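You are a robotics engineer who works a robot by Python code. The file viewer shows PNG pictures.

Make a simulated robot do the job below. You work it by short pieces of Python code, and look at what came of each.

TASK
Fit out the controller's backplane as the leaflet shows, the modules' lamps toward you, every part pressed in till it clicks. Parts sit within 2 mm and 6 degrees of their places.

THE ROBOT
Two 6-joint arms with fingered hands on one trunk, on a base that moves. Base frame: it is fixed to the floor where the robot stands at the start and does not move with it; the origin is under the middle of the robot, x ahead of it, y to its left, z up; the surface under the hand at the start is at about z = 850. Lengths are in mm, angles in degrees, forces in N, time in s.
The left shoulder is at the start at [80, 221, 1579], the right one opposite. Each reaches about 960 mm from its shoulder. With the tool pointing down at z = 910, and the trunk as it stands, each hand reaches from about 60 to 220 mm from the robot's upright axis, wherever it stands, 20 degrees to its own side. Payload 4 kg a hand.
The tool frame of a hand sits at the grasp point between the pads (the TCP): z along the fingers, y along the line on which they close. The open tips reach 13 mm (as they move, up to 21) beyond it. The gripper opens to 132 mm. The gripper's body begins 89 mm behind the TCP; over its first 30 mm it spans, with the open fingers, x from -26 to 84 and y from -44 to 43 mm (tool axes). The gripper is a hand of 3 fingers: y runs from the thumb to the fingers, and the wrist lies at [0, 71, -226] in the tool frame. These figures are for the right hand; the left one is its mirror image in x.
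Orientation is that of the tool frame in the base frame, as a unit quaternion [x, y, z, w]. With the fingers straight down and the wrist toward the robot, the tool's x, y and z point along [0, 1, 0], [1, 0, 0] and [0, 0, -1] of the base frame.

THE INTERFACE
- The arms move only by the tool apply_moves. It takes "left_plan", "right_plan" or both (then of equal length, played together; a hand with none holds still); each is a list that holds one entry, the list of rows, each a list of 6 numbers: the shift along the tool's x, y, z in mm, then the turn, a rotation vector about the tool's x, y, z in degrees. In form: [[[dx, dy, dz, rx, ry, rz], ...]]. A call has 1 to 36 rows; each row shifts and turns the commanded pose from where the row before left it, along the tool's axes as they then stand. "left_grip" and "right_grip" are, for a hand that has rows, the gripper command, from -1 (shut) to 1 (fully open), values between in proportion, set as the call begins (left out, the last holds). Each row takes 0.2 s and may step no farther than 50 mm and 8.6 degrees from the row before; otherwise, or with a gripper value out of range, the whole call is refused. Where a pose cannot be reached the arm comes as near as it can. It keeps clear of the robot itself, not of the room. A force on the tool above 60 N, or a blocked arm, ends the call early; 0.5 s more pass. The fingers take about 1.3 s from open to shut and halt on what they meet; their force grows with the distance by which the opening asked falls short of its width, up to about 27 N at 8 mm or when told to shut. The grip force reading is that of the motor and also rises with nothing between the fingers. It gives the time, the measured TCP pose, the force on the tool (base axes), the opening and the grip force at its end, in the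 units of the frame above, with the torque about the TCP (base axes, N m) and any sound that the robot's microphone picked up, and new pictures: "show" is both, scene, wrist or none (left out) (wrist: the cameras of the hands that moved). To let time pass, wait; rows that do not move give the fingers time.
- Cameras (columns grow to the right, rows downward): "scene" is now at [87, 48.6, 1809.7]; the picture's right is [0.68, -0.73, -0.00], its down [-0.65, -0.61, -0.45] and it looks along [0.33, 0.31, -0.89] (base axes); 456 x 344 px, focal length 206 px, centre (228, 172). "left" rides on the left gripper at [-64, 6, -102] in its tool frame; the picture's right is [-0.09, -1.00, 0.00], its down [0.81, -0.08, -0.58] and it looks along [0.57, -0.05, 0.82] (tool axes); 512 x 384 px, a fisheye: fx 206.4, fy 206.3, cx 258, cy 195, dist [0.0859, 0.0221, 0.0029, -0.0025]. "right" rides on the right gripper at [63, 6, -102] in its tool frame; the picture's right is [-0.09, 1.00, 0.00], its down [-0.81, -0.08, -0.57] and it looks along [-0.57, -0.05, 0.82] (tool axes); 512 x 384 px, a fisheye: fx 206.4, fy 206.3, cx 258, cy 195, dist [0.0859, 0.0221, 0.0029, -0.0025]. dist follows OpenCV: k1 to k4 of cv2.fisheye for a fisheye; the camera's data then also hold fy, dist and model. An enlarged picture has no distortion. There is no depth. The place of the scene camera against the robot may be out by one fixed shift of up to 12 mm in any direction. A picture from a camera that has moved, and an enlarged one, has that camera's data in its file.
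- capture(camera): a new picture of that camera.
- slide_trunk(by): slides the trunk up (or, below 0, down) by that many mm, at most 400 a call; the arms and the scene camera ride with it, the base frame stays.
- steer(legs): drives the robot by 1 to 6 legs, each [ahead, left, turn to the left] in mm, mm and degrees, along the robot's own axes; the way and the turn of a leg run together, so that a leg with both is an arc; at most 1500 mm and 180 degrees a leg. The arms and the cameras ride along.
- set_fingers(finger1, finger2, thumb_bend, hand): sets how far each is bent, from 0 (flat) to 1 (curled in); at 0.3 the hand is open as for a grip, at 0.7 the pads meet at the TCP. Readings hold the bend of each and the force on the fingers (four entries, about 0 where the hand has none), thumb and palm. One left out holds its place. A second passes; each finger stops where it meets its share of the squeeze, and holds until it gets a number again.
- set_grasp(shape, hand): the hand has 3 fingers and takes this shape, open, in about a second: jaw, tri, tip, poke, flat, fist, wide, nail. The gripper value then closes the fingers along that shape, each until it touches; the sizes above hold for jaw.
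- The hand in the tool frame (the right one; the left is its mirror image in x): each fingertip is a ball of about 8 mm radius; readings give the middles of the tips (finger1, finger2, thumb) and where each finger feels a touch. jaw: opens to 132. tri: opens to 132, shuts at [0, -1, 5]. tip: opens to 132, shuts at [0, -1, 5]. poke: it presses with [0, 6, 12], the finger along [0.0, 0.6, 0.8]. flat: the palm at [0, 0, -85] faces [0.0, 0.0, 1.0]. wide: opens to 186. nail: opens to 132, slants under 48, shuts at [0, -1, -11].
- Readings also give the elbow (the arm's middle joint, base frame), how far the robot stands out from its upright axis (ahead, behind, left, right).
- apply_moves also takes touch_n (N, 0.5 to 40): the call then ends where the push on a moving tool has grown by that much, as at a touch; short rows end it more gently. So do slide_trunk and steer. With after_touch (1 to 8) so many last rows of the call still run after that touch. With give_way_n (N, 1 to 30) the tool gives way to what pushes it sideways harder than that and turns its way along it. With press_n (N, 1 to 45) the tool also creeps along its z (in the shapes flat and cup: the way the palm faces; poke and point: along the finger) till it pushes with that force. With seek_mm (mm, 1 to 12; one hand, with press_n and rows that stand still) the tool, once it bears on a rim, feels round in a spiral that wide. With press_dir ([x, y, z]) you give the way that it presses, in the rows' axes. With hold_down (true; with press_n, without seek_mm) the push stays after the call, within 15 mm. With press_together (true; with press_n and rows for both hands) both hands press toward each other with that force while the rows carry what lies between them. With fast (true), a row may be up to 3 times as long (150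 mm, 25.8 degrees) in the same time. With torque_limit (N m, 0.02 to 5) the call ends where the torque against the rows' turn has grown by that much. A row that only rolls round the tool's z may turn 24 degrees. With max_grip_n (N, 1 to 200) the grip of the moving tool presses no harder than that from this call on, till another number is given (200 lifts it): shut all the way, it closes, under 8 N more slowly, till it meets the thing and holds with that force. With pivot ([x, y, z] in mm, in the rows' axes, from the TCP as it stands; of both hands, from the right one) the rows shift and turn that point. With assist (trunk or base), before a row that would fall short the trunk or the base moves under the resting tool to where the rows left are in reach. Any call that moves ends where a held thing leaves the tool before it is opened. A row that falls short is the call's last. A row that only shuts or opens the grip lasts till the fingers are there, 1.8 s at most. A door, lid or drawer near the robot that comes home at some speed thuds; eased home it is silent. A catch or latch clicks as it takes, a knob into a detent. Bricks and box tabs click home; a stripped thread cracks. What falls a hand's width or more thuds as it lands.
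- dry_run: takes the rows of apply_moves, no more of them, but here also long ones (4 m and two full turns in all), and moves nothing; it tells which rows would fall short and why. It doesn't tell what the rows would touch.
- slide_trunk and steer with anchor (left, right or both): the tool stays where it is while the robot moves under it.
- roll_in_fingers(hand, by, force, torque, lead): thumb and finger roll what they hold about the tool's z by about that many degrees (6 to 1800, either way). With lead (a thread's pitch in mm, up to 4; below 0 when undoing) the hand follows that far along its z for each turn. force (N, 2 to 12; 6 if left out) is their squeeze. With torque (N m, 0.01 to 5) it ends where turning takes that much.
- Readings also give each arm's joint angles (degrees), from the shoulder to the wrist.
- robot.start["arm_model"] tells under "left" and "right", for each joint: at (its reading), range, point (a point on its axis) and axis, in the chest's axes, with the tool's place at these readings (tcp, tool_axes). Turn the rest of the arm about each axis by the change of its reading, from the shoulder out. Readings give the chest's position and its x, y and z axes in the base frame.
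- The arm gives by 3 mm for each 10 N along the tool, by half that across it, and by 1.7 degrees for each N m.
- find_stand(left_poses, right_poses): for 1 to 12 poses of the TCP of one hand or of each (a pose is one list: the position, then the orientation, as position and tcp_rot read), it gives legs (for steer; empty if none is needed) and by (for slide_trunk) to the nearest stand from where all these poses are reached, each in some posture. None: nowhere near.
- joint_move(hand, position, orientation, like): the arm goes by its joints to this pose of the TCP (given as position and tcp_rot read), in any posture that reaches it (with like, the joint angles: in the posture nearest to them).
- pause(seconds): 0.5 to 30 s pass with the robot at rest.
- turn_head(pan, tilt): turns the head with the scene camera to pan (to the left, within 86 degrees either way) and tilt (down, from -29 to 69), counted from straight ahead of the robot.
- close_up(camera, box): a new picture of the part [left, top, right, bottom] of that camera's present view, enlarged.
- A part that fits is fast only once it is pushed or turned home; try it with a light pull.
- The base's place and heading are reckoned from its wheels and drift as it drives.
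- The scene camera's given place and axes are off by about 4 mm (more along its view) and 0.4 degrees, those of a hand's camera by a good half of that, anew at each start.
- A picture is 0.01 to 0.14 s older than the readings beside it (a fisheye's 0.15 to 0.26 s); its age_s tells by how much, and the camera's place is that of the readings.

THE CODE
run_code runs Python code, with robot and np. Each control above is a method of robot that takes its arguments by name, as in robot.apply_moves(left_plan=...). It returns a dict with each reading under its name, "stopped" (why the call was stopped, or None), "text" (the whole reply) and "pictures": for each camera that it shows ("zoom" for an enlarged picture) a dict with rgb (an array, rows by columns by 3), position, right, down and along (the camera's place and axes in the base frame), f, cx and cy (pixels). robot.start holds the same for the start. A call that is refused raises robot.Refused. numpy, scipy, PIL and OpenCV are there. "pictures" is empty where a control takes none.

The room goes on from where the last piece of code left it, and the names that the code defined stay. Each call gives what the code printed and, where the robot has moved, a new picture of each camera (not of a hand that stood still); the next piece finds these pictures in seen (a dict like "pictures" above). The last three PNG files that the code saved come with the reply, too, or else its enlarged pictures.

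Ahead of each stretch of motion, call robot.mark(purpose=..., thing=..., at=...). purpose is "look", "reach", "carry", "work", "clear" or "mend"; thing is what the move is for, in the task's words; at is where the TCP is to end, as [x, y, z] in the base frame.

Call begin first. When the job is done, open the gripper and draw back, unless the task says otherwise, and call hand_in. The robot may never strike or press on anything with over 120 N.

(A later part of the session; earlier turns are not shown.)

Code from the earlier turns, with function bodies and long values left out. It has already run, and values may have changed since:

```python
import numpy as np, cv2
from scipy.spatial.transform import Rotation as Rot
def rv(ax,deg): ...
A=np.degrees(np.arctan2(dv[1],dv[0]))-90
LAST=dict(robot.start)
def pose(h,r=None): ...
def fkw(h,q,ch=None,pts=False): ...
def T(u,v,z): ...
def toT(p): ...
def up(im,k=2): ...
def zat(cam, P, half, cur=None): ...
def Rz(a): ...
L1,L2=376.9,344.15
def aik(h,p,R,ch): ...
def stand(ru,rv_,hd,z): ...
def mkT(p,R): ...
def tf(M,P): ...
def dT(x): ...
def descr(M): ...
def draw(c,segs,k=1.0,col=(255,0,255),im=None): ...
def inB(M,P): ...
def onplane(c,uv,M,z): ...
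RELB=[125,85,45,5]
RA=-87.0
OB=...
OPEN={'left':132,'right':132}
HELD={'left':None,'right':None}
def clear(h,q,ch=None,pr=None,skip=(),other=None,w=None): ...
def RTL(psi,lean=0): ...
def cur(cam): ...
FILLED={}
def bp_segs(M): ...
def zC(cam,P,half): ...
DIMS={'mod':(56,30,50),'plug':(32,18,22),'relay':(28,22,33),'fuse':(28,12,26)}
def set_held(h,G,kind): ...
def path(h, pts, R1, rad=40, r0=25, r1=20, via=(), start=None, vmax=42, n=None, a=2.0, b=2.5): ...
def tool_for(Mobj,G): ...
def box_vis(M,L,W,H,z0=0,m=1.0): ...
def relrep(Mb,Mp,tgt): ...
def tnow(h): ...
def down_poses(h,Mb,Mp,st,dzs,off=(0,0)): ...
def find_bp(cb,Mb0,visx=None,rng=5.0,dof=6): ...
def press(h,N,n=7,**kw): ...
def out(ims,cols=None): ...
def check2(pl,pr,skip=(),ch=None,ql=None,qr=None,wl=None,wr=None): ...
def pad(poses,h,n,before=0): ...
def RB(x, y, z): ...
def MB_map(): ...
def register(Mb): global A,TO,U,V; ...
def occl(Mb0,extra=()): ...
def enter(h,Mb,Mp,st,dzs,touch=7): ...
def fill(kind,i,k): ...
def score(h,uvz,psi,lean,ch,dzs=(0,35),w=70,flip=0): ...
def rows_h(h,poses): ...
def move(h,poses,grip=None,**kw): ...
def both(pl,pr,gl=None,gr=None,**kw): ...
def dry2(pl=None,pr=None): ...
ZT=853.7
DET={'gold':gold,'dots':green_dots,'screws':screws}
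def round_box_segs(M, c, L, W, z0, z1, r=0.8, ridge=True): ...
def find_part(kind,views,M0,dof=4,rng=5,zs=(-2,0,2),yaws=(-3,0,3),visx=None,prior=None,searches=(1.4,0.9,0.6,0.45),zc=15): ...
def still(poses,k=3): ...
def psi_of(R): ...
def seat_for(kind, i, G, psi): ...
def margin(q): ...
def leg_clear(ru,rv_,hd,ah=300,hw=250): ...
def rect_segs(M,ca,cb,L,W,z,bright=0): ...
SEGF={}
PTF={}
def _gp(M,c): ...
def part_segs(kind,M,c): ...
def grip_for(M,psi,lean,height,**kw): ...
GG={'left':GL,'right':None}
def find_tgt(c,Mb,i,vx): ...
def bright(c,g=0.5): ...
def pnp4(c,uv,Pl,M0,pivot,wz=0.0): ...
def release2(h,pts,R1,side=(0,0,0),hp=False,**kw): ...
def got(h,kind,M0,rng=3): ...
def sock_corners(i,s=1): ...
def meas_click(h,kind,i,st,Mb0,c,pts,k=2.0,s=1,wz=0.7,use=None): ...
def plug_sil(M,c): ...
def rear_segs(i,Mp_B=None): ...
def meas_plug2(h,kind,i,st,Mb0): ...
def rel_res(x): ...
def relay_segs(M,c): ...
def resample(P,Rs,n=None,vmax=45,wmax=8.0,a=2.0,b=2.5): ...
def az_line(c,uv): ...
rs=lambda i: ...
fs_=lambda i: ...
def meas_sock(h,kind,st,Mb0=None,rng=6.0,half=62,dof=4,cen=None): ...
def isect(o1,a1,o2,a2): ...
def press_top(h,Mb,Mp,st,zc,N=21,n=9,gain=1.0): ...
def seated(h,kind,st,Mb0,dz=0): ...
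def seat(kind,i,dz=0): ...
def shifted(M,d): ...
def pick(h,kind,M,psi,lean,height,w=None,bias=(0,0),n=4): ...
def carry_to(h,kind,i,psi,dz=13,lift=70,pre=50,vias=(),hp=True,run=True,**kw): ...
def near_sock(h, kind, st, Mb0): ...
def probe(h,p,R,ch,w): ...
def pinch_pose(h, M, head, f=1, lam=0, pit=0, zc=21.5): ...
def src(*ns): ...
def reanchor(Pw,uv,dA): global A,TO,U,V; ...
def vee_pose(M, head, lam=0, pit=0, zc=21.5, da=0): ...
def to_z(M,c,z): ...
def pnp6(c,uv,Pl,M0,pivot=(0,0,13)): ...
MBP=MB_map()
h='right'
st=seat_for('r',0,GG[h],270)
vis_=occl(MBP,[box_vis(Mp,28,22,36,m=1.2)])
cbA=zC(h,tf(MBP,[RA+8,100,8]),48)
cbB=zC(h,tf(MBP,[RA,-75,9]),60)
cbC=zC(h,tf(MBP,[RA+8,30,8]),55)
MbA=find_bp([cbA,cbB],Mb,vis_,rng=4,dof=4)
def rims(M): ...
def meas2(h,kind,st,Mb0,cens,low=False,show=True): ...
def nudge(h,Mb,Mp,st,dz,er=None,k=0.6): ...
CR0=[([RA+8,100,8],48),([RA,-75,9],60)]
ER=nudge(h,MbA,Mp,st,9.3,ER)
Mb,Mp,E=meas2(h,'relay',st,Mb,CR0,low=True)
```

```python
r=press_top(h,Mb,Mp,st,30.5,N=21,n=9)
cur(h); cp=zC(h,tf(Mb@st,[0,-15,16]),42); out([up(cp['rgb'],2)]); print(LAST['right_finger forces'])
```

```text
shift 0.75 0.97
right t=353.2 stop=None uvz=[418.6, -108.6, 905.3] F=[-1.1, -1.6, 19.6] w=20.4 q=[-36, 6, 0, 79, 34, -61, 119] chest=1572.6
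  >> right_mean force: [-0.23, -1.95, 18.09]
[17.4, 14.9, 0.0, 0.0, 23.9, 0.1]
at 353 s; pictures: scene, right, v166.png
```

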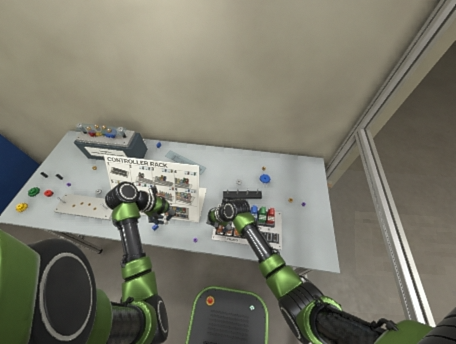

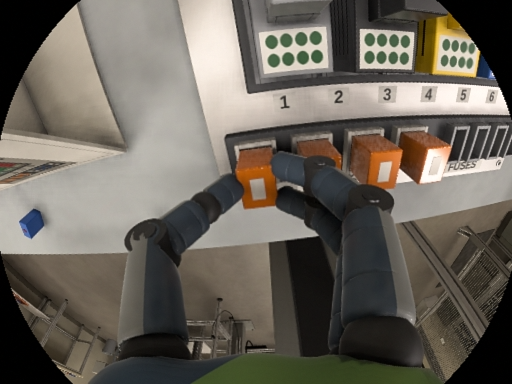

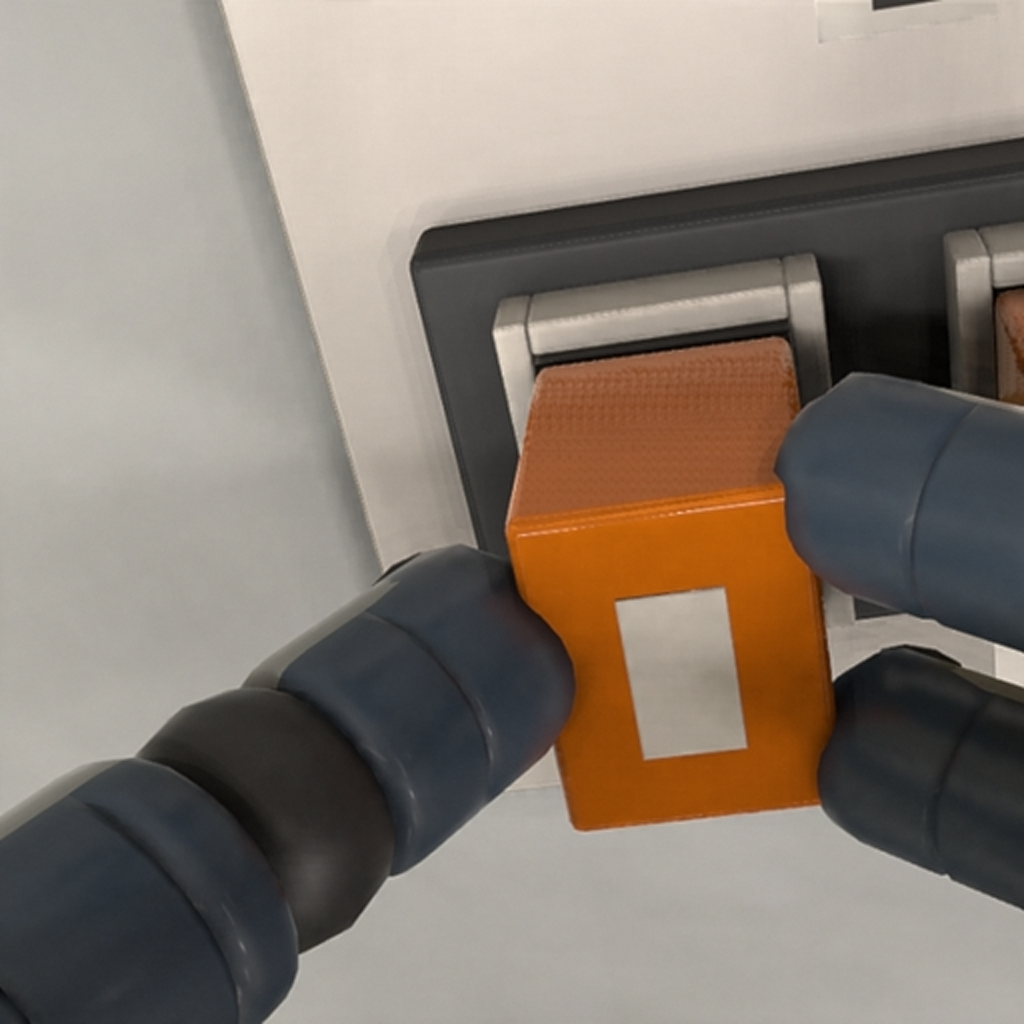

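```python
print(LAST.get('right_touch'),LAST['right_fingertips'],LAST['right_wrist_torque'])
Mb,Mp,E=meas2(h,'relay',st,Mb,CR0,low=True)
Tl=tnow(h); S0=Mb@seat('r',0)
print('tips in seat',inB(S0,tf(Tl,np.array(LAST['right_fingertips'],float))).round(1).tolist())
print('touch in seat',inB(S0,tf(Tl,np.array([t for t in LAST['right_touch'] if t],float))).round(1).tolist())
```

```text
[[10.8, 13.9, 5.4], [-12.6, 14.8, 4.3], [-0.1, -11.7, 3.6]] [[11.5, 16.6, 4.6], [-12.0, 16.9, 4.0], [-0.1, -16.2, 3.6]] [-0.25, -0.11, -0.05]
fit [(290, 0)] med 0.058 inl 0.97
slip [ 1.2  1.2 -2.9] 1.32
fit [(4, 0), (312, 0)] med 0.141 inl 0.89
bp ([502.38, -233.68, 867.69], [-0.56, 0.0, 0.0])
part vs seat: da,db,dz [-1.96, -0.58, 4.86] roll,pitch,yaw [-0.59, 0.93, -0.26]
tips in seat [[11.9, -16.5, 32.6], [-11.6, -15.5, 32.9], [2.1, 16.9, 33.2]]
touch in seat [[11.4, -13.7, 31.8], [-12.1, -13.3, 32.6], [1.9, 12.4, 33.3]]
at 353 s; pictures: v167.png
```

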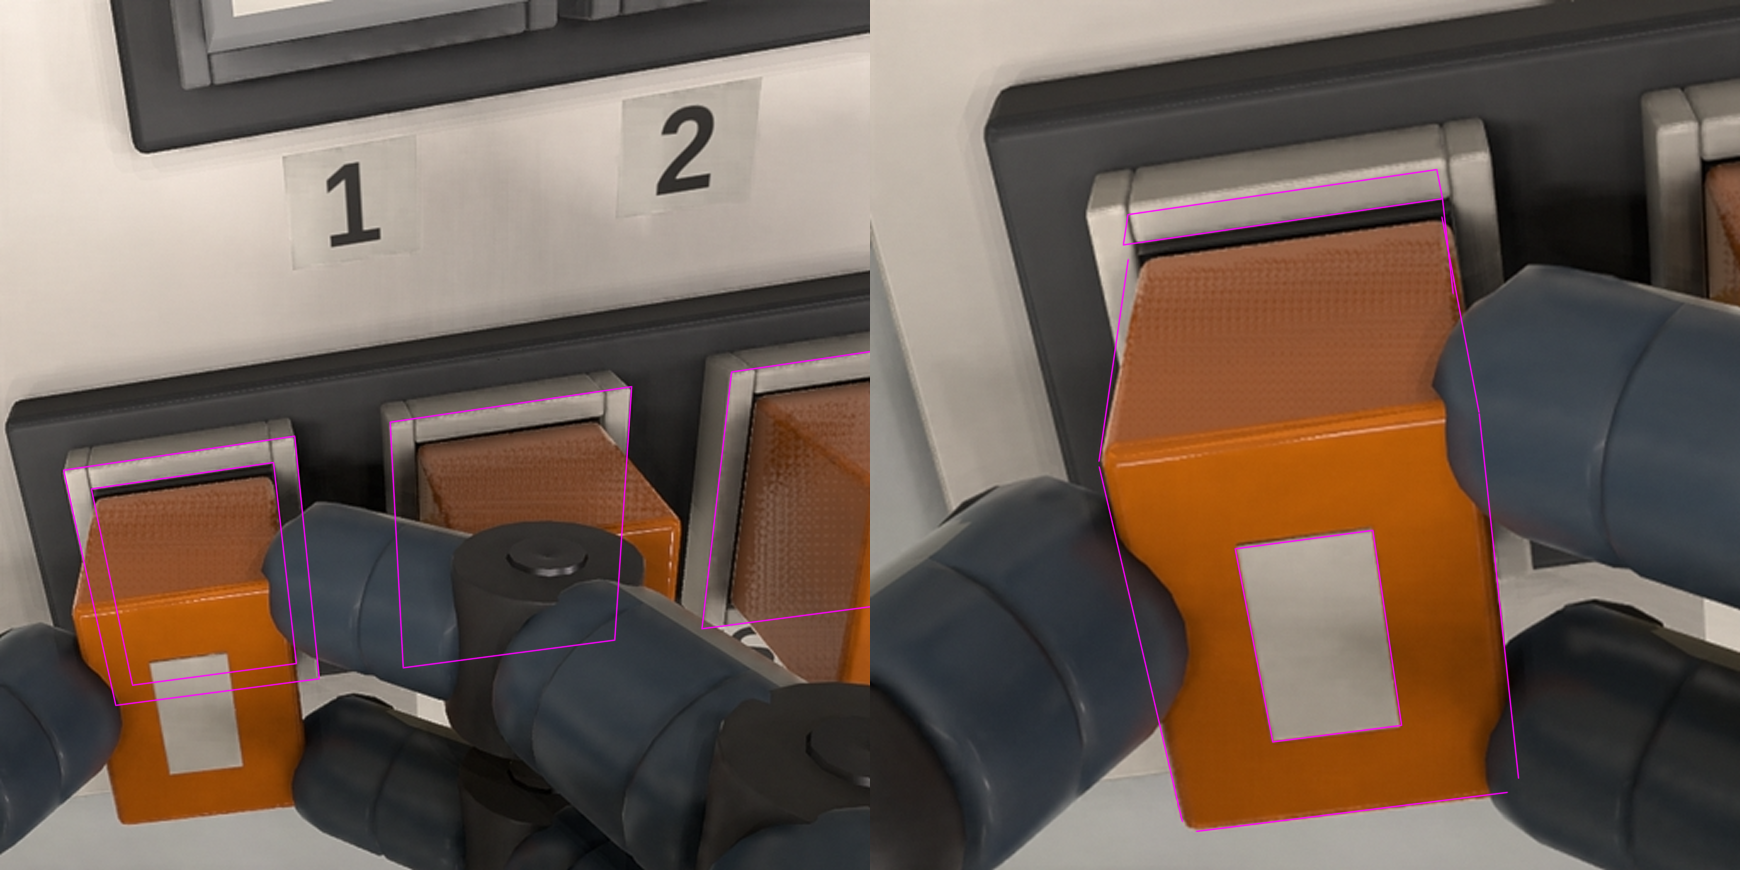

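```python
r=press(h,29,n=7)
cur(h); cp=zC(h,tf(Mb@st,[0,15,16]),42); out([up(cp['rgb'],2)]); print(LAST['right_finger forces'],LAST['right_touch'])
```

```text
right t=354.7 stop=None uvz=[417.1, -107.8, 904.0] F=[-1.6, -2.9, 28.4] w=20.7 q=[-37, 6, 0, 78, 33, -60, 119] chest=1571.9
  >> right_mean force: [-1.42, -1.64, 25.66]
  >> heard: snap
[24.6, 19.7, 0.0, 0.0, 24.0, 0.0] [[10.8, 18.9, 4.7], [-11.9, 17.9, 3.2], [0.0, -11.2, 2.1]]
at 355 s; pictures: scene, v168.png
```

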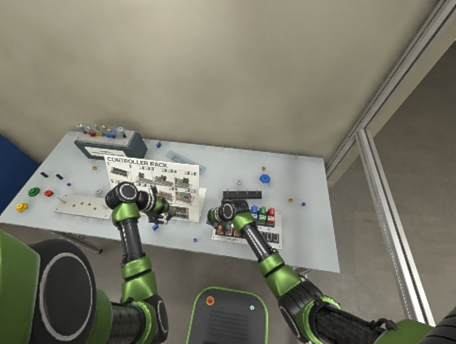

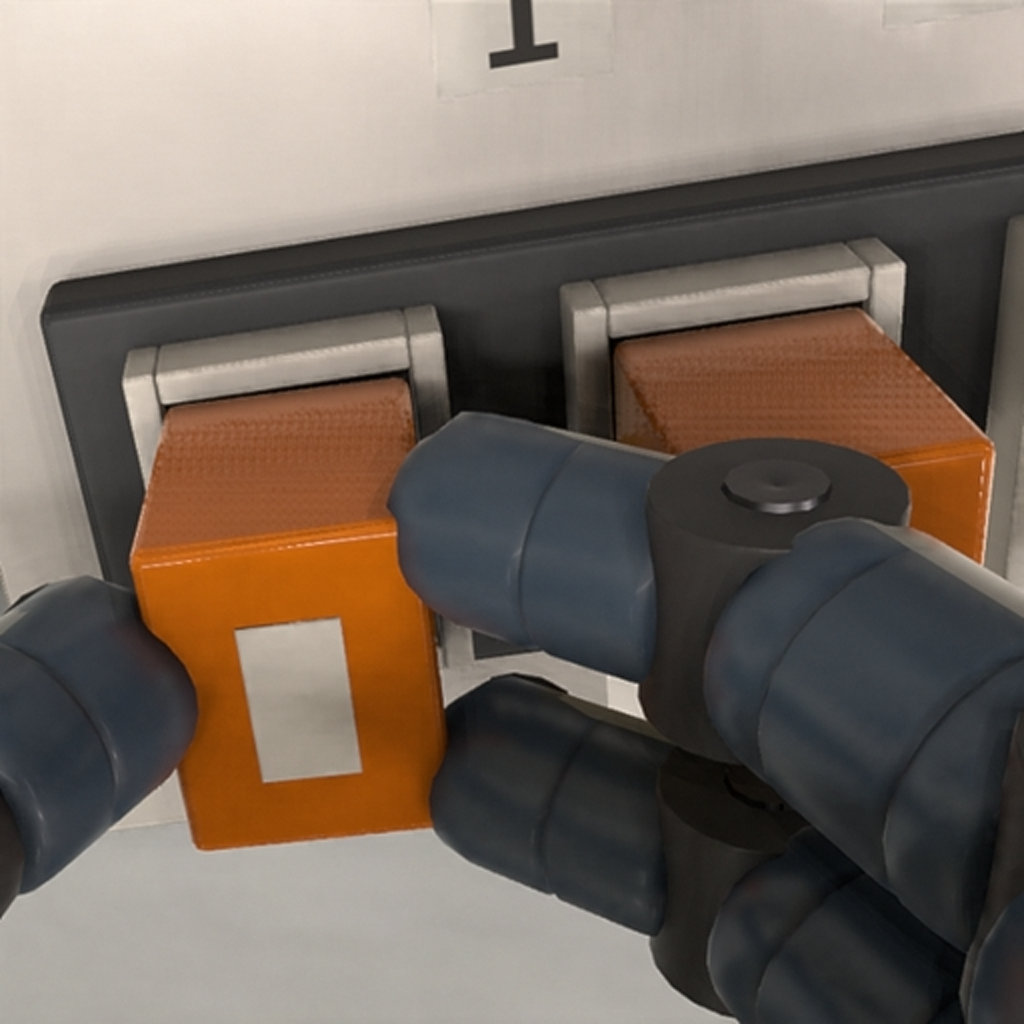

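```python
fill('r',0,'relay'); HELD['right']=None
res=[]
for zt in (1500,1572,1620):
  for hd_ in (10,0,-15,-30,-45,-60,-75):
    best=None
    for ru in range(-300,231,30):
      for rv_ in range(-440,-50,20):
        lc,fc=leg_clear(ru,rv_,hd_)
        if lc<40 or fc<25: continue
        ch=stand(ru,rv_,hd_,zt); m=min(score('left',(414,v_,891),270,0,ch,dzs=(0,45))[0] for v_ in (-331.5,-359.5))
        if best is None or m>best[0]: best=(round(m,1),ru,rv_)
    print(zt,hd_,best,score('left',(414,-359.5,891),270,0,stand(best[1],best[2],hd_,zt))[1].round())
```

```text
1500 10 (np.float64(5.9), -120, -360) [ -41.   35.    0.   45.  -34. -101.  -59.]
1500 0 (np.float64(8.8), -180, -420) [-24.  32.   0.  51. -37. -99. -67.]
1500 -15 (np.float64(6.6), -240, -360) [-12.  37.   0.  42. -35. -98. -62.]
1500 -30 (np.float64(7.4), -270, -300) [   1.   35.    0.   44.  -35. -100.  -61.]
1500 -45 (np.float64(7.1), -300, -280) [  19.   31.    0.   52.  -36. -101.  -65.]
1500 -60 (np.float64(6.6), -300, -280) [  38.   23.    0.   65.  -38. -102.  -72.]
1500 -75 (np.float64(11.6), -300, -320) [ 64.  17.   0.  74. -40. -98. -82.]
1572 10 (np.float64(9.8), -60, -380) [-43.  26.   0.  48. -33. -97. -54.]
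1572 0 (np.float64(11.5), -120, -420) [-27.  24.   0.  50. -35. -94. -60.]
1572 -15 (np.float64(9.8), -150, -360) [-16.  23.   0.  52. -34. -98. -57.]
1572 -30 (np.float64(8.1), -180, -300) [ -4.  23.   0.  53. -33. -99. -54.]
1572 -45 (np.float64(11.2), -240, -280) [ 16.  24.   0.  51. -34. -96. -58.]
1572 -60 (np.float64(13.9), -270, -280) [ 37.  21.   0.  56. -36. -94. -64.]
1572 -75 (np.float64(19.1), -270, -320) [ 64.  14.   0.  65. -39. -89. -75.]
1620 10 (np.float64(6.7), 30, -320) [-55.  24.   0.  43. -27. -96. -41.]
1620 0 (np.float64(12.8), -60, -420) [-30.  17.   0.  52. -34. -92. -54.]
1620 -15 (np.float64(11.9), -90, -360) [-20.  17.   0.  53. -32. -95. -50.]
1620 -30 (np.float64(10.3), -120, -300) [ -8.  17.   0.  53. -31. -97. -48.]
1620 -45 (np.float64(12.8), -180, -280) [ 12.  17.   0.  52. -33. -94. -52.]
1620 -60 (np.float64(16.3), -210, -280) [ 34.  14.   0.  58. -35. -91. -58.]
1620 -75 (np.float64(22.6), -210, -320) [ 62.   7.   0.  67. -39. -86. -70.]
at 355 s; pictures: none, as the robot has not moved
```

```python
print([k for k in robot.start.keys()]); print([l for l in robot.start['text'].split('\n') if 'trunk' in l.lower()][:5])
for z in (2300,2400,2450,2500,2550,2600,2700):
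    p=RB(150,221,z); q_=Rot.from_matrix(np.eye(3)).as_quat()
    try:
        r_=robot.find_stand(left_poses=[[float(x) for x in np.r_[p,q_]]]); print(z,r_['text'][:200])
    except Exception as e: print(z,e)
```

```text
['stopped', 'text', 'clock', 'left_position', 'left_tcp_rot', 'left_force', 'left_wrist_torque', 'left_grip_width', 'left_gripper_force', 'left_shape', 'left_bend', 'left_finger forces', 'left_fingertips', 'left_joint angles', 'left_elbow', 'right_position', 'right_tcp_rot', 'right_force', 'right_wrist_torque', 'right_grip_width', 'right_gripper_force', 'right_shape', 'right_bend', 'right_finger forces', 'right_fingertips', 'right_joint angles', 'right_elbow', 'trunk travel left (down, up)', 'robot x, y, heading', 'stands out', 'chest position', 'chest axes', 'head pan, tilt', 'pictures', 'arm_model']
['trunk travel left (down, up): [-831.0, 9.0]']
2300 legs: []
by: 0.0
2400 legs: None
by: None
2450 legs: None
by: None
2500 legs: None
by: None
2550 legs: None
by: None
2600 legs: None
by: None
2700 legs: None
by: None
at 355 s; pictures: scene
```

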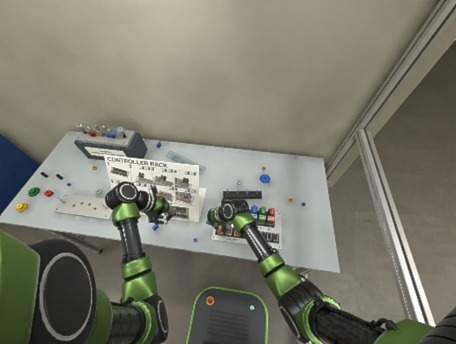

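```python
WT={'left':None,'right':None}
def hand_spheres(h,p,R,w=None):
    sx=1 if h=='right' else -1; w=OPEN[h] if w is None else w
    Ls=[([0,71,-226],58),([0,40,-185],44),([0,10,-145],40),([0,0,-112],38),([63*sx,6,-108],24),([60*sx,25,-135],18),([-32*sx,20,-150],24)]
    for xx,s in ((12,1),(-12,1),(0,-1)):
        ww=w if (s==1 or WT[h] is None) else WT[h]; t=ww/2+7
        dp=np.interp(ww,[0,27,68,132],[23,33,52,77]); kn=np.interp(ww,[0,27,68,132],[42,47,57,70])
        a=np.array([xx,s*t,4.5 if ww<15 else np.interp(ww,[15,27,68,132],[4.5,6,12,5])]); d=np.array([xx,s*dp,-20]); b=np.array([xx,s*kn,-47]); c_=np.array([xx,s*30,-92])
        Ls+=[(a,8.5),((a+d)/2,9.2),(d,10.5),((d+b)/2,11),(b,12.5),((b+c_)/2,13),(c_,15)]
    if HELD[h] is not None: Ls+=HELD[h]
    return np.array([np.r_[p+R@np.array(l,float),r] for l,r in Ls])
OB['sample']=(792,573,0,122,324,993)
MW2=mkT(T(901.4,453.2,ZT),Rz(A+79)); MB2=mkT(T(884,346,ZT),Rz(A+163.5))
def sc_pose(M,head,th,roll=0,dyaw=0,a=-5,zc=19,tip=(0,8,5)):
    # two fingers astride the part; head: heading from thumb to fingers; th: tilt of the wrist toward that heading
    ax=M[:3,0]*np.sign(M[:3,0]@(Rz(A+head)@[1,0,0])); dn=np.array([0,0,-1.]); P=tf(M,[0,0,zc])-ax*a
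    ax=Rz(dyaw)@ax; R=rv(ax,roll)@rv(np.cross([0,0,1],ax),th)@np.c_[np.cross(ax,dn),ax,dn]
    return P-R@np.array(tip,float),R
hl=HELD['left']; HELD['left']=None; WT['left']=40
for S in [(228,-60,-25),(185,-55,-25),(225,20,-25),(225,60,-10)]:
  for th,dy,ro in [(35,8,4),(40,6,3),(45,0,0),(45,6,3),(50,0,0)]:
    p,R=sc_pose(MW2,259,th,ro,dy); row=[]
    for zt in (1480,1520,1560): row.append(probe('left',p,R,stand(*S,zt),0))
    print(S,th,dy,row)
WT['left']=None; HELD['left']=hl; print(LAST['stands out'],L1,L2)
```

```text
(228, -60, -25) 35 8 ['D687 m45 q6=-65 leaf:-47 wall:-3 sample:-2', 'D714 m26 q6=-64 wall:-3 sample:-2 sample1:14', 'far742']
(228, -60, -25) 40 6 ['D692 m43 q6=-66 leaf:-46 wall:-1 sample:4', 'D720 m16 q6=-66 wall:-1 sample:4 sample1:20', 'far749']
(228, -60, -25) 45 0 ['D692 m42 q6=-63 leaf:-59 sample:4 wall:7', 'D721 m13 q6=-66 sample:4 wall:7 sample1:20', 'far751']
(228, -60, -25) 45 6 ['D702 m36 q6=-69 leaf:-35 wall:-1 sample:11', 'far731', 'far760']
(228, -60, -25) 50 0 ['D702 m36 q6=-66 leaf:-47 wall:8 sample:10', 'far732', 'far762']
(185, -55, -25) 35 8 ['D717 m22 q6=-65 wall:-3 sample:-2 leaf:-1', 'far743', 'far770']
(185, -55, -25) 40 6 ['far722', 'far749', 'far777']
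(185, -55, -25) 45 0 ['D721 m12 q6=-66 sample:4 wall:7 leaf:10', 'far749', 'far777']
(185, -55, -25) 45 6 ['far732', 'far759', 'far787']
(185, -55, -25) 50 0 ['far731', 'far759', 'far788']
(225, 20, -25) 35 8 ['D675 m41 q6=-74 leaf:-66 wall:-3 sample:-2', 'D702 m36 q6=-72 leaf:-17 wall:-3 sample:-2', 'far731']
(225, 20, -25) 40 6 ['D682 m41 q6=-74 leaf:-64 wall:-1 sample:4', 'D710 m30 q6=-73 leaf:-6 wall:-1 sample:4', 'far740']
(225, 20, -25) 45 0 ['D683 m39 q6=-71 leaf:-68 sample:4 wall:7', 'D712 m29 q6=-72 leaf:-13 sample:4 wall:7', 'far742']
(225, 20, -25) 45 6 ['D693 m38 q6=-77 leaf:-53 wall:-1 sample:11', 'far722', 'far752']
(225, 20, -25) 50 0 ['D694 m40 q6=-75 leaf:-65 wall:8 sample:10', 'far724', 'far755']
(225, 60, -10) 35 8 ['D706 m33 q6=-81 leaf:-38 wall:-3 sample:-2', 'far733', 'far761']
(225, 60, -10) 40 6 ['D714 m26 q6=-81 leaf:-23 wall:-1 sample:4', 'far741', 'far769']
(225, 60, -10) 45 0 ['D715 m25 q6=-80 leaf:-33 sample:4 wall:7', 'far743', 'far772']
(225, 60, -10) 45 6 ['far726', 'far754', 'far782']
(225, 60, -10) 50 0 ['far727', 'far755', 'far785']
[507.0, 290.0, 438.0, 321.0] 376.9 344.15
at 355 s; pictures: none, as the robot has not moved
```

```python
def evalp(h,p,R,ch,w,skip=('table','wfuse','wfuse2'),dzs=(0,)):
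    mm=99;cc={};qq=None
    for dz in dzs:
        qs,D=aik(h,p+[0,0,dz],R,ch)
        if not qs: return -99,{},None,D
        q=qs[0]; mm=min(mm,margin(q),(719-D)/1.5); c=clear(h,q,ch,(p+[0,0,dz],R),skip,None,w)
        for k,v in c.items(): cc[k]=min(cc.get(k,999),v)
        if qq is None: qq,DD=q,D
    return mm,cc,qq,DD
def top3(c): return {k:round(c[k]) for k in sorted(c,key=c.get)[:4]}
rows=[]
for lean in (-12,-8,8,12):
    p,R=grip_for(MB2,73.5,lean,22.5); best=[]
    for hd_ in (-15,0,15,30,45):
        for ru in (170,200,228):
            for rv_ in range(250,640,40):
                if leg_clear(ru,rv_,hd_)[0]<25: continue
                m,c,q,D=evalp('right',p,R,stand(ru,rv_,hd_,1585),24,dzs=(0,50))
                if q is not None: best.append((min(m,c['leaf']/2),(ru,rv_,hd_),round(m),round(D),top3(c),q.round().tolist()))
    best.sort(key=lambda x:-x[0]); print('lean',lean,'wrist',toT(p+R@[0,71,-226]).round())
    for b_ in best[:4]: print('  ',b_[1:])
```

```text
lean -12 wrist [ 950.  401. 1102.]
   ((228, 490, 45), 11, 703, {'wall': -68, 'sample': 25, 'sample1': 34, 'sample2': 38}, [44.0, 28.0, 0.0, 38.0, -34.0, -91.0, -69.0])
   ((228, 530, 45), 10, 703, {'wall': -68, 'sample': 25, 'sample1': 34, 'sample2': 35}, [48.0, 28.0, 0.0, 38.0, -36.0, -89.0, -73.0])
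   ((228, 450, 45), 10, 705, {'wall': -68, 'sample': 25, 'sample1': 34, 'sample2': 41}, [39.0, 29.0, 0.0, 37.0, -32.0, -93.0, -66.0])
   ((228, 410, 45), 7, 709, {'wall': -68, 'sample': 25, 'sample1': 34, 'sample2': 46}, [35.0, 31.0, 0.0, 33.0, -30.0, -94.0, -62.0])
lean -8 wrist [ 935.  405. 1104.]
   ((228, 530, 45), 17, 690, {'wall': -53, 'sample': 22, 'sample2': 22, 'leaf': 25}, [48.0, 24.0, 0.0, 46.0, -37.0, -89.0, -72.0])
   ((228, 490, 45), 15, 690, {'wall': -53, 'sample': 22, 'leaf': 25, 'sample2': 25}, [43.0, 24.0, 0.0, 46.0, -35.0, -91.0, -68.0])
   ((228, 450, 45), 12, 692, {'wall': -53, 'sample': 22, 'leaf': 27, 'sample1': 28}, [38.0, 24.0, 0.0, 45.0, -33.0, -93.0, -65.0])
   ((228, 410, 45), 10, 697, {'wall': -53, 'sample': 22, 'sample1': 28, 'leaf': 33}, [34.0, 26.0, 0.0, 42.0, -31.0, -95.0, -61.0])
lean 8 wrist [ 873.  423. 1104.]
   ((170, 610, 45), 18, 693, {'sample2': -11, 'sample': 4, 'wall': 9, 'sample1': 16}, [55.0, 25.0, 0.0, 44.0, -43.0, -73.0, -66.0])
   ((228, 370, 30), 12, 701, {'sample2': 2, 'sample': 4, 'wall': 9, 'sample1': 16}, [6.0, 28.0, 0.0, 39.0, -34.0, -91.0, -40.0])
   ((200, 450, 30), 12, 702, {'sample2': -2, 'sample': 4, 'wall': 9, 'sample1': 16}, [16.0, 28.0, 0.0, 39.0, -37.0, -86.0, -47.0])
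   ((228, 250, 45), 10, 703, {'sample': 4, 'sample2': 5, 'wall': 9, 'sample1': 16}, [13.0, 29.0, 0.0, 38.0, -30.0, -94.0, -33.0])
lean 12 wrist [ 858.  428. 1102.]
   ((170, 610, 45), 24, 683, {'sample2': -19, 'sample': -1, 'sample1': 11, 'wall': 24}, [55.0, 21.0, 0.0, 49.0, -44.0, -71.0, -64.0])
   ((200, 410, 30), 11, 702, {'sample2': -11, 'sample': -1, 'sample1': 11, 'leaf': 22}, [10.0, 28.0, 0.0, 38.0, -38.0, -86.0, -40.0])
   ((228, 530, 15), 13, 700, {'sample2': -11, 'sample': -1, 'sample1': 11, 'leaf': 21}, [4.0, 27.0, 0.0, 40.0, -41.0, -81.0, -47.0])
   ((228, 250, 45), 10, 698, {'sample2': -11, 'sample': -1, 'sample1': 11, 'leaf': 22}, [11.0, 26.0, 0.0, 41.0, -32.0, -95.0, -30.0])
at 355 s; pictures: none, as the robot has not moved
```

```python
hl=HELD['left']; HELD['left']=None
for lean in (-6,6):
    p,R=grip_for(MB2,253.5,lean,22.5); print(lean,toT(p+R@[0,71,-226]).round())
pB,RB2=grip_for(MB2,253.5,-5,22.5)
RH=RTL(268,-8); pH=T(906,477,ZT+10.5)-RH@np.array([0,-104,-13.]); print('hook',toT(pH).round(),toT(pH+RH@[0,71,-226]).round())
best=[]
for hd_ in (-15,-25,-35,-45):
  for ru in (150,170,190,210,228):
    for rv_ in range(-160,60,20):
        if leg_clear(ru,rv_,hd_)[0]<25: continue
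        ch=stand(ru,rv_,hd_,1583)
        m1,c1,q1_,D1=evalp('left',pB,RB2,ch,24,dzs=(0,60)); m2,c2,q2_,D2=evalp('left',pH,RH,ch,0,dzs=(0,60))
        if q1_ is None or q2_ is None: continue
        m3=min(score('left',(414,v_,891),90,ln,ch,dzs=(0,60))[0] for v_,ln in ((-303.5,5),(-275.5,0)))
        best.append((round(min(m1,m2,c1['leaf']/2,c2['leaf']/2),1),round(m3,1),(ru,rv_,hd_),round(D1),round(D2),top3(c1),top3(c2)))
HELD['left']=hl
for b_ in sorted(best,key=lambda x:-min(x[0],x[1]))[:5]: print(b_)
print()
for b_ in sorted(best,key=lambda x:-x[0])[:4]: print(b_)
c=cur('scene'); cz=zat('scene',T(820,250,855),150,c); out([up(cz['rgb'],2)])
```

```text
-6 [ 841.  284. 1105.]
6 [ 887.  271. 1105.]
hook [904. 373. 851.] [ 870.  303. 1075.]
(np.float64(-0.6), np.float64(-0.6), (228, -60, -45), 673, 718, {'leaf': -1, 'wall': 20, 'sample': 26, 'sample1': 42}, {'wall': 2, 'sample': 14, 'leaf': 29, 'sample1': 31})
(np.float64(-2.3), np.float64(-1.2), (228, -40, -45), 666, 710, {'leaf': -5, 'wall': 20, 'sample': 26, 'sample1': 42}, {'wall': 2, 'sample': 14, 'leaf': 20, 'sample1': 31})
(np.float64(-3.3), np.float64(-1.7), (228, -20, -45), 660, 704, {'leaf': -7, 'wall': 20, 'sample': 26, 'sample1': 42}, {'wall': 2, 'leaf': 12, 'sample': 14, 'sample1': 31})
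(np.float64(-3.7), np.float64(-2.2), (228, 0, -45), 654, 698, {'leaf': -7, 'wall': 20, 'sample': 26, 'sample1': 42}, {'wall': 2, 'leaf': 6, 'sample': 14, 'sample1': 31})
(np.float64(-3.7), np.float64(-2.5), (228, 20, -45), 648, 692, {'leaf': -7, 'wall': 20, 'sample': 26, 'sample1': 42}, {'leaf': 1, 'wall': 2, 'sample': 14, 'sample1': 31})

(np.float64(1.6), np.float64(-6.9), (190, 20, -45), 673, 717, {'leaf': 3, 'wall': 20, 'sample': 26, 'sample1': 42}, {'wall': 2, 'sample': 14, 'leaf': 21, 'sample1': 31})
(np.float64(1.5), np.float64(-7.4), (228, -20, -25), 673, 716, {'leaf': 3, 'wall': 20, 'sample': 26, 'sample1': 42}, {'wall': 2, 'sample': 14, 'leaf': 20, 'sample1': 31})
(np.float64(0.8), np.float64(-5.4), (210, 40, -25), 676, 718, {'leaf': 4, 'wall': 20, 'sample': 26, 'sample1': 42}, {'wall': 2, 'sample': 14, 'leaf': 21, 'sample1': 31})
(np.float64(0.7), np.float64(-7.0), (210, 0, -35), 670, 713, {'leaf': 1, 'wall': 20, 'sample': 26, 'sample1': 42}, {'wall': 2, 'sample': 14, 'leaf': 17, 'sample1': 31})
at 355 s; pictures: v169.png
```

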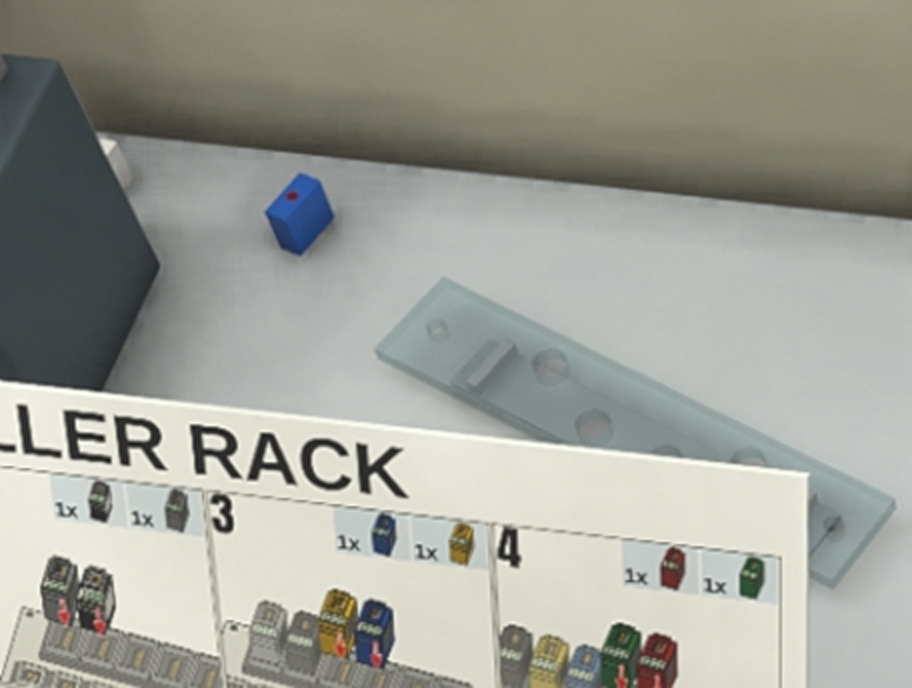

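```python
MBP=MbA.copy(); MBP[2,3]=867.3; register(MBP); MBP=MB_map()
p0,R0=pose('right'); pRk=RB(370,-345,1090); RRk=RTL(262,0); OPEN['right']=25
pr=release2('right',[p0+[0,0,75],(p0+pRk)/2*[1,1,0]+[0,0,1060],pRk],RRk,side=(0,2.0),r0=45,r1=10,rad=45)
h='left'; got(h,'fuse',tnow(h)@GG[h],rng=1.5)
st=seat_for('f',3,GG[h],90); p1,R1=tool_for(MBP@st@dT([0,0,16,0,0,0]),GG[h])
pl0=path(h,[T(395,-250,995),p1+[0,0,55],p1],R1,rad=50,r0=0,r1=35)
print(len(pr),len(pl0)); N=max(len(pr),len(pl0)+5)
pl=still(pad(pl0,'left',N,before=N-len(pl0))); pr=pad(pr,'right',N+3)
Ql,Qr=check2(pl,pr); dry2(pl,pr)
```

```text
registered: map was off by [ 0.8 -4.3] -0.03 robot [  -2.9 -193.2   -0.4]
fit [(158, 0)] med 0.008 inl 0.99
([382.3, 109.63, 995.51], [18.58, -0.26, -3.76]) tips in part [[11.6, 10.7, 21.6], [-11.7, 11.2, 22.0], [-0.3, -11.6, 21.7]] [10.1, 10.1, 0.0, 0.0, 20.2, 0.0] [[-11.7, 10.9, 4.4], [11.6, 11.4, 4.0], [0.2, -11.4, 2.9]]
17 15
left rows 23 bad [] end q [-44.0, 16.0, 0.0, 66.0, 30.0, -59.0, 123.0] minmargin 6.4 {'plate': (1, 19), 'table': (30, 19), 'm4': (46, 19), 'm5': (38, 19), 'mf5': (57, 19), 'p5': (57, 19)}
right rows 23 bad [(13, 'lim', [22.0, -7.0, 0.0, 122.0, 45.0, -118.0, 96.0]), (14, 'lim', [29.0, -5.0, 0.0, 120.0, 46.0, -123.0, 92.0]), (15, 'lim', [33.0, -3.0, 0.0, 119.0, 46.0, -126.0, 90.0]), (16, 'lim', [34.0, -2.0, 0.0, 119.0, 46.0, -127.0, 89.0])] end q [34.0, -2.0, 0.0, 119.0, 46.0, -127.0, 89.0] minmargin -11.8 {'fence': (36, 16), 'plate': (7, 0), 'table': (36, 0), 'm0': (38, 0), 'mf0': (58, 0), 'm1': (42, 0), 'p1': (59, 0), 'p0': (49, 0), 'r2': (33, 0), 'r1': (-1, 0), 'r0': (-4, 1)}
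['right hand would fall short: row 14, 15, 16, 17 (row 14: joint 5 at its end (1 is at the shoulder); short by 28.0 mm and 0.0 degrees; no clear posture reaches the last pose from here; it does with the base -200.0 mm ahead and 0.0 to the left; it does with the tool turned by [14.0, -26.0, -1.0] degrees about the base axes; with assist the robot looks for a place from which the rows are in reach)']
at 355 s; pictures: scene, 999_zoom.png
```

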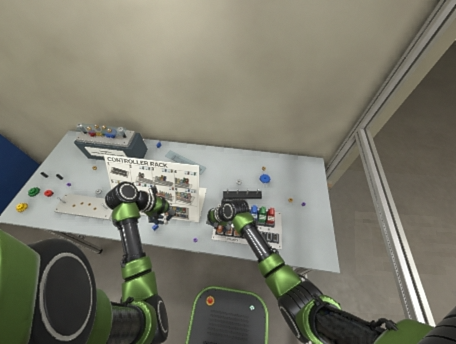

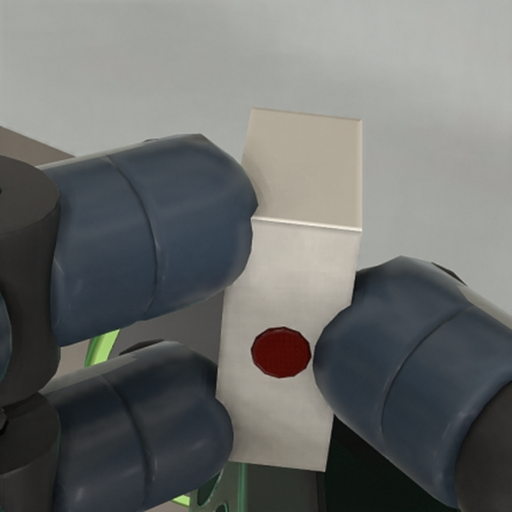

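```python
pRk,RRk=fkw('right',np.array([23,-4,0,121,33,-91,118.])); print(toT(pRk).round(),psi_of(RRk))
pr=release2('right',[p0+[0,0,75],(p0+pRk)/2*[1,1,0]+[0,0,1060],pRk],RRk,side=(0,2.0),r0=45,r1=10,rad=45)
N=max(len(pr),len(pl0)+5); pl=still(pad(pl0,'left',N,before=N-len(pl0))); pr=pad(pr,'right',N+3)
Ql,Qr=check2(pl,pr); t=robot.dry_run(left_plan=[rows_h('left',pl)],right_plan=[rows_h('right',pr)])['text']; ok='fall short' not in t; print(ok)
if ok:
    robot.mark(purpose='carry',thing='white fuse',at=[float(x) for x in p1-[0,0,16]])
    r=both(pl,pr,gr=25); ER=pose('left')[0]-pl[-1][0]
    CF=[([RA+6,-100,9],52),([RA+6,-45,9],45)]
    Mb,Mp,E=meas2('left','fuse',st,MBP,CF)
```

```text
[ 454. -523. 1096.] 223.7580887695565
left rows 23 bad [] end q [-44.0, 16.0, 0.0, 66.0, 30.0, -59.0, 123.0] minmargin 6.4 {'plate': (1, 19), 'table': (30, 19), 'm4': (46, 19), 'm5': (38, 19), 'mf5': (57, 19), 'p5': (57, 19)}
right rows 23 bad [] end q [23.0, -4.0, 0.0, 121.0, 33.0, -91.0, 118.0] minmargin 11.0 {'plate': (7, 0), 'table': (36, 0), 'm0': (38, 0), 'mf0': (58, 0), 'm1': (42, 0), 'p1': (59, 0), 'p0': (49, 0), 'r2': (33, 0), 'r1': (-1, 0), 'r0': (-4, 1)}
True
left t=360.3 stop=None uvz=[413.8, -360.2, 911.0] F=[0.3, 0.3, 0.6] w=10.0 q=[-44, 15, 0, 68, 30, -59, 124] chest=1572.1 err=[1.0, -1.0, 0.9]
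  >> left_mean force: [0.1, 0.11, -0.21]
right t=360.3 stop=None uvz=[454.9, -525.9, 1088.5] F=[0.8, -0.6, -0.6] w=24.9 q=[24, -5, 0, 121, 35, -91, 117] chest=1572.1 err=[0.7, -2.5, -7.6]
  >> right_mean force: [0.01, 0.02, -0.1]
fit [(194, 0)] med 0.019 inl 0.96
slip [-0.8  0.1 -0. ] 1.52
fit [(425, 0), (327, 0)] med 0.025 inl 1.0
bp ([503.72, -227.96, 865.99], [-0.42, 0.0, 0.0])
part vs seat: da,db,dz [0.16, -1.6, 17.86] roll,pitch,yaw [0.54, -1.48, -0.11]
at 360 s; pictures: scene, right, left, v170.png
```

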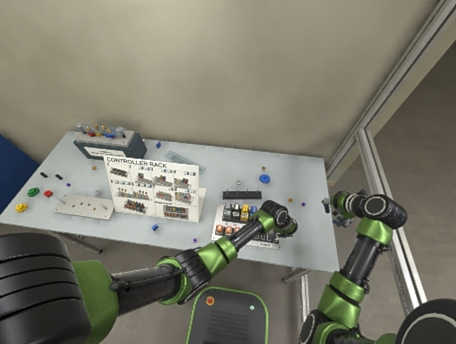

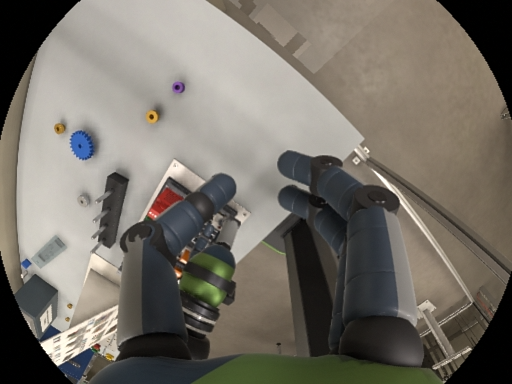

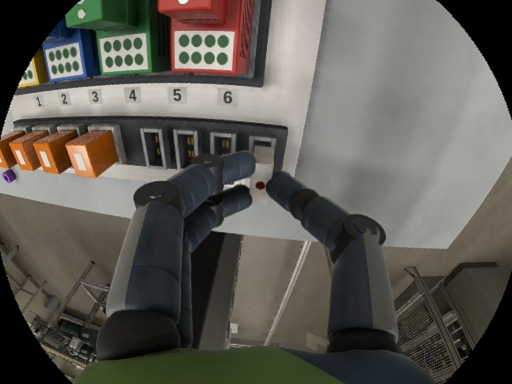

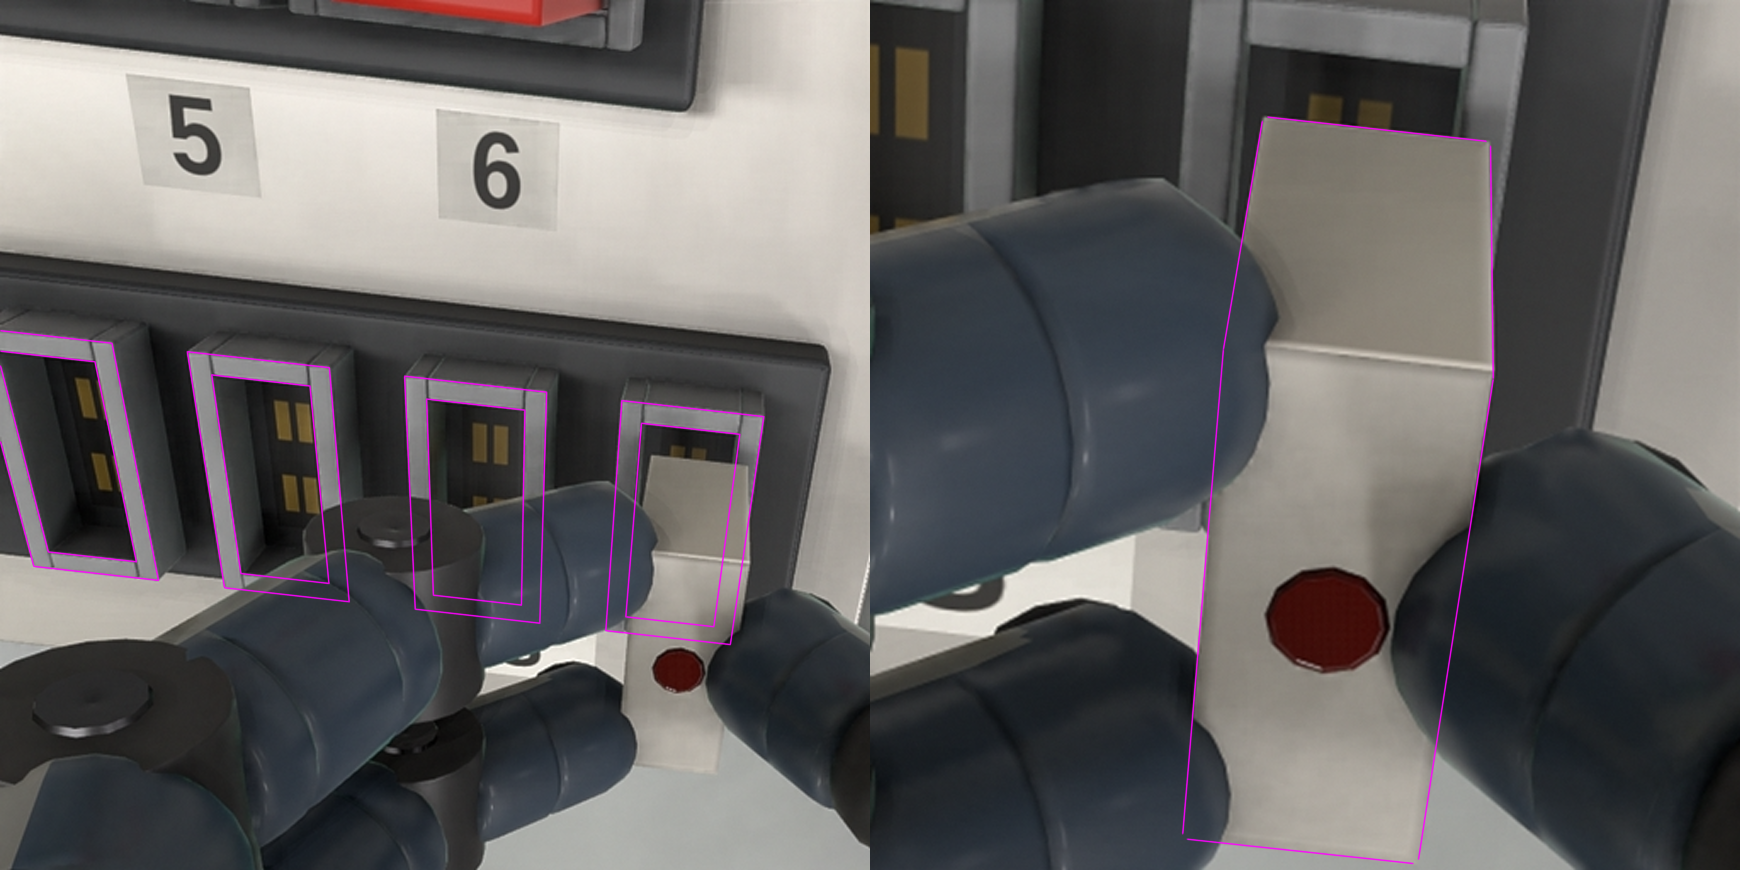

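```python
def _reddot(c):
    im=c['rgb'].astype(float); m=((im[...,0]>1.9*im[...,1])&(im[...,0]>1.7*im[...,2])&(im[...,0]>35)).astype(np.uint8)
    m=cv2.morphologyEx(m,cv2.MORPH_CLOSE,np.ones((7,7),np.uint8)); cs,_=cv2.findContours(m,cv2.RETR_EXTERNAL,cv2.CHAIN_APPROX_NONE); o=[]
    for k in cs:
        hh=cv2.convexHull(k); mo=cv2.moments(hh)
        if mo['m00']>80: o.append([mo['m10']/mo['m00'],mo['m01']/mo['m00']])
    return (np.array(o).reshape(-1,2),)
DET['reddot']=_reddot
def fuse_segs(M,c):
    s=round_box_segs(M,c,28,12,0,26,0.3,ridge=False); o=inB(M,c['position'])
    for sa in (-1,1):
        if o[0]*sa>14: s.append((tf(M,[sa*13.9,-5.6,25.9]),tf(M,[sa*13.9,5.6,25.9]),None))
    return s
h='left'; M0=tnow(h)@GG[h]; cp=zC(h,tf(M0,[0,0,12]),22)
for nm,sg,pt in (('sil',lambda M,c:round_box_segs(M,c,28,12,0,26,0.25,ridge=False),lambda M,c:[]),('ridge',fuse_segs,lambda M,c:[]),('ridge+dot',fuse_segs,lambda M,c:[(tf(M,[[0,0,26.2]]),'reddot')])):
    SEGF['fuse']=sg; PTF['fuse']=pt; Mq=find_part('fuse',cp,M0,dof=6,rng=0,searches=(0.9,0.55,0.4),zc=20); print(nm); relrep(Mb,Mq,st)
    G=np.linalg.inv(tnow(h))@Mq; print('  tips',inB(G,np.array(LAST['left_fingertips'],float)).round(1).tolist(),'dot on top plane',onplane(cp,_reddot(cp)[0],Mq,26.2).round(2).tolist())
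out([draw(cp,part_segs('fuse',Mq,cp),2)])
```

```text
fit [(193, 0)] med 0.022 inl 0.97
sil
part vs seat: da,db,dz [0.18, -1.6, 17.85] roll,pitch,yaw [0.57, -1.78, -0.18]
  tips [[11.5, 10.8, 21.2], [-11.8, 11.3, 22.3], [-0.4, -11.6, 21.8]] dot on top plane [[0.41, -0.0, 26.2]]
fit [(234, 0)] med 0.027 inl 0.94
ridge
part vs seat: da,db,dz [0.26, -1.63, 18.31] roll,pitch,yaw [0.5, -0.69, -0.0]
  tips [[11.0, 10.8, 21.0], [-12.3, 11.3, 21.6], [-0.9, -11.6, 21.3]] dot on top plane [[0.13, 0.01, 26.2]]
fit [(235, 1)] med 0.028 inl 0.94
ridge+dot
part vs seat: da,db,dz [0.24, -1.63, 18.28] roll,pitch,yaw [0.51, -0.67, -0.03]
  tips [[11.0, 10.8, 21.0], [-12.3, 11.3, 21.6], [-0.9, -11.6, 21.4]] dot on top plane [[0.11, 0.0, 26.2]]
at 360 s; pictures: v171.png
```

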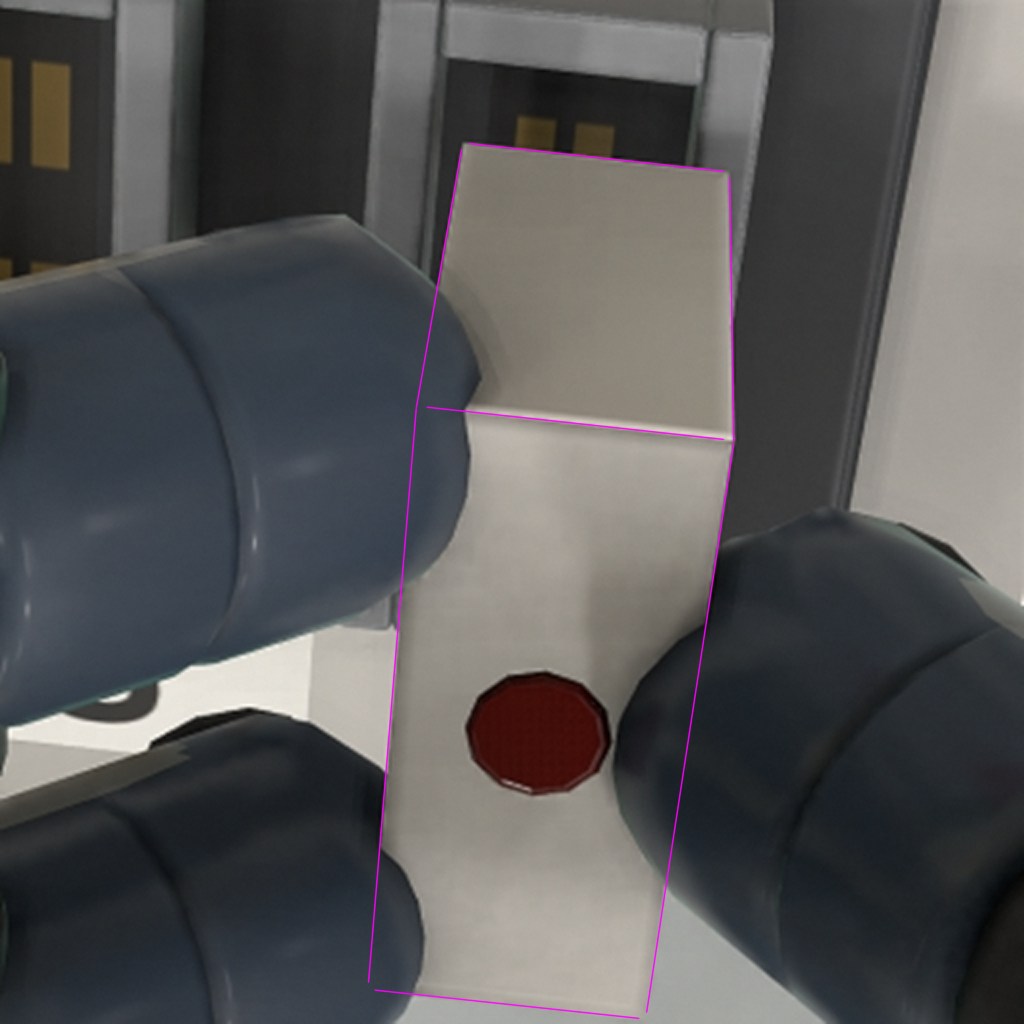

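```python
Mp=Mq; GG[h]=np.linalg.inv(tnow(h))@Mp
ER=nudge(h,Mb,Mp,st,11.3,ER); Mb,Mp,E=meas2(h,'fuse',st,Mb,CF)
```

```text
left t=361.2 stop=None uvz=[413.8, -357.3, 903.8] F=[0.5, -0.7, -0.1] w=10.0 q=[-44, 15, 0, 67, 31, -59, 123] chest=1572.1 err=[-0.6, 1.6, -0.8]
  >> left_mean force: [0.1, 0.25, -0.42]
fit [(227, 1)] med 0.024 inl 0.94
slip [0.4 0.  1.2] 0.38
fit [(397, 0), (282, 0)] med 0.027 inl 1.0
bp ([502.53, -229.83, 865.82], [-0.51, 0.0, 0.0])
part vs seat: da,db,dz [0.57, 0.97, 10.77] roll,pitch,yaw [0.07, -0.46, -0.23]
at 361 s; pictures: scene, left, v172.png
```

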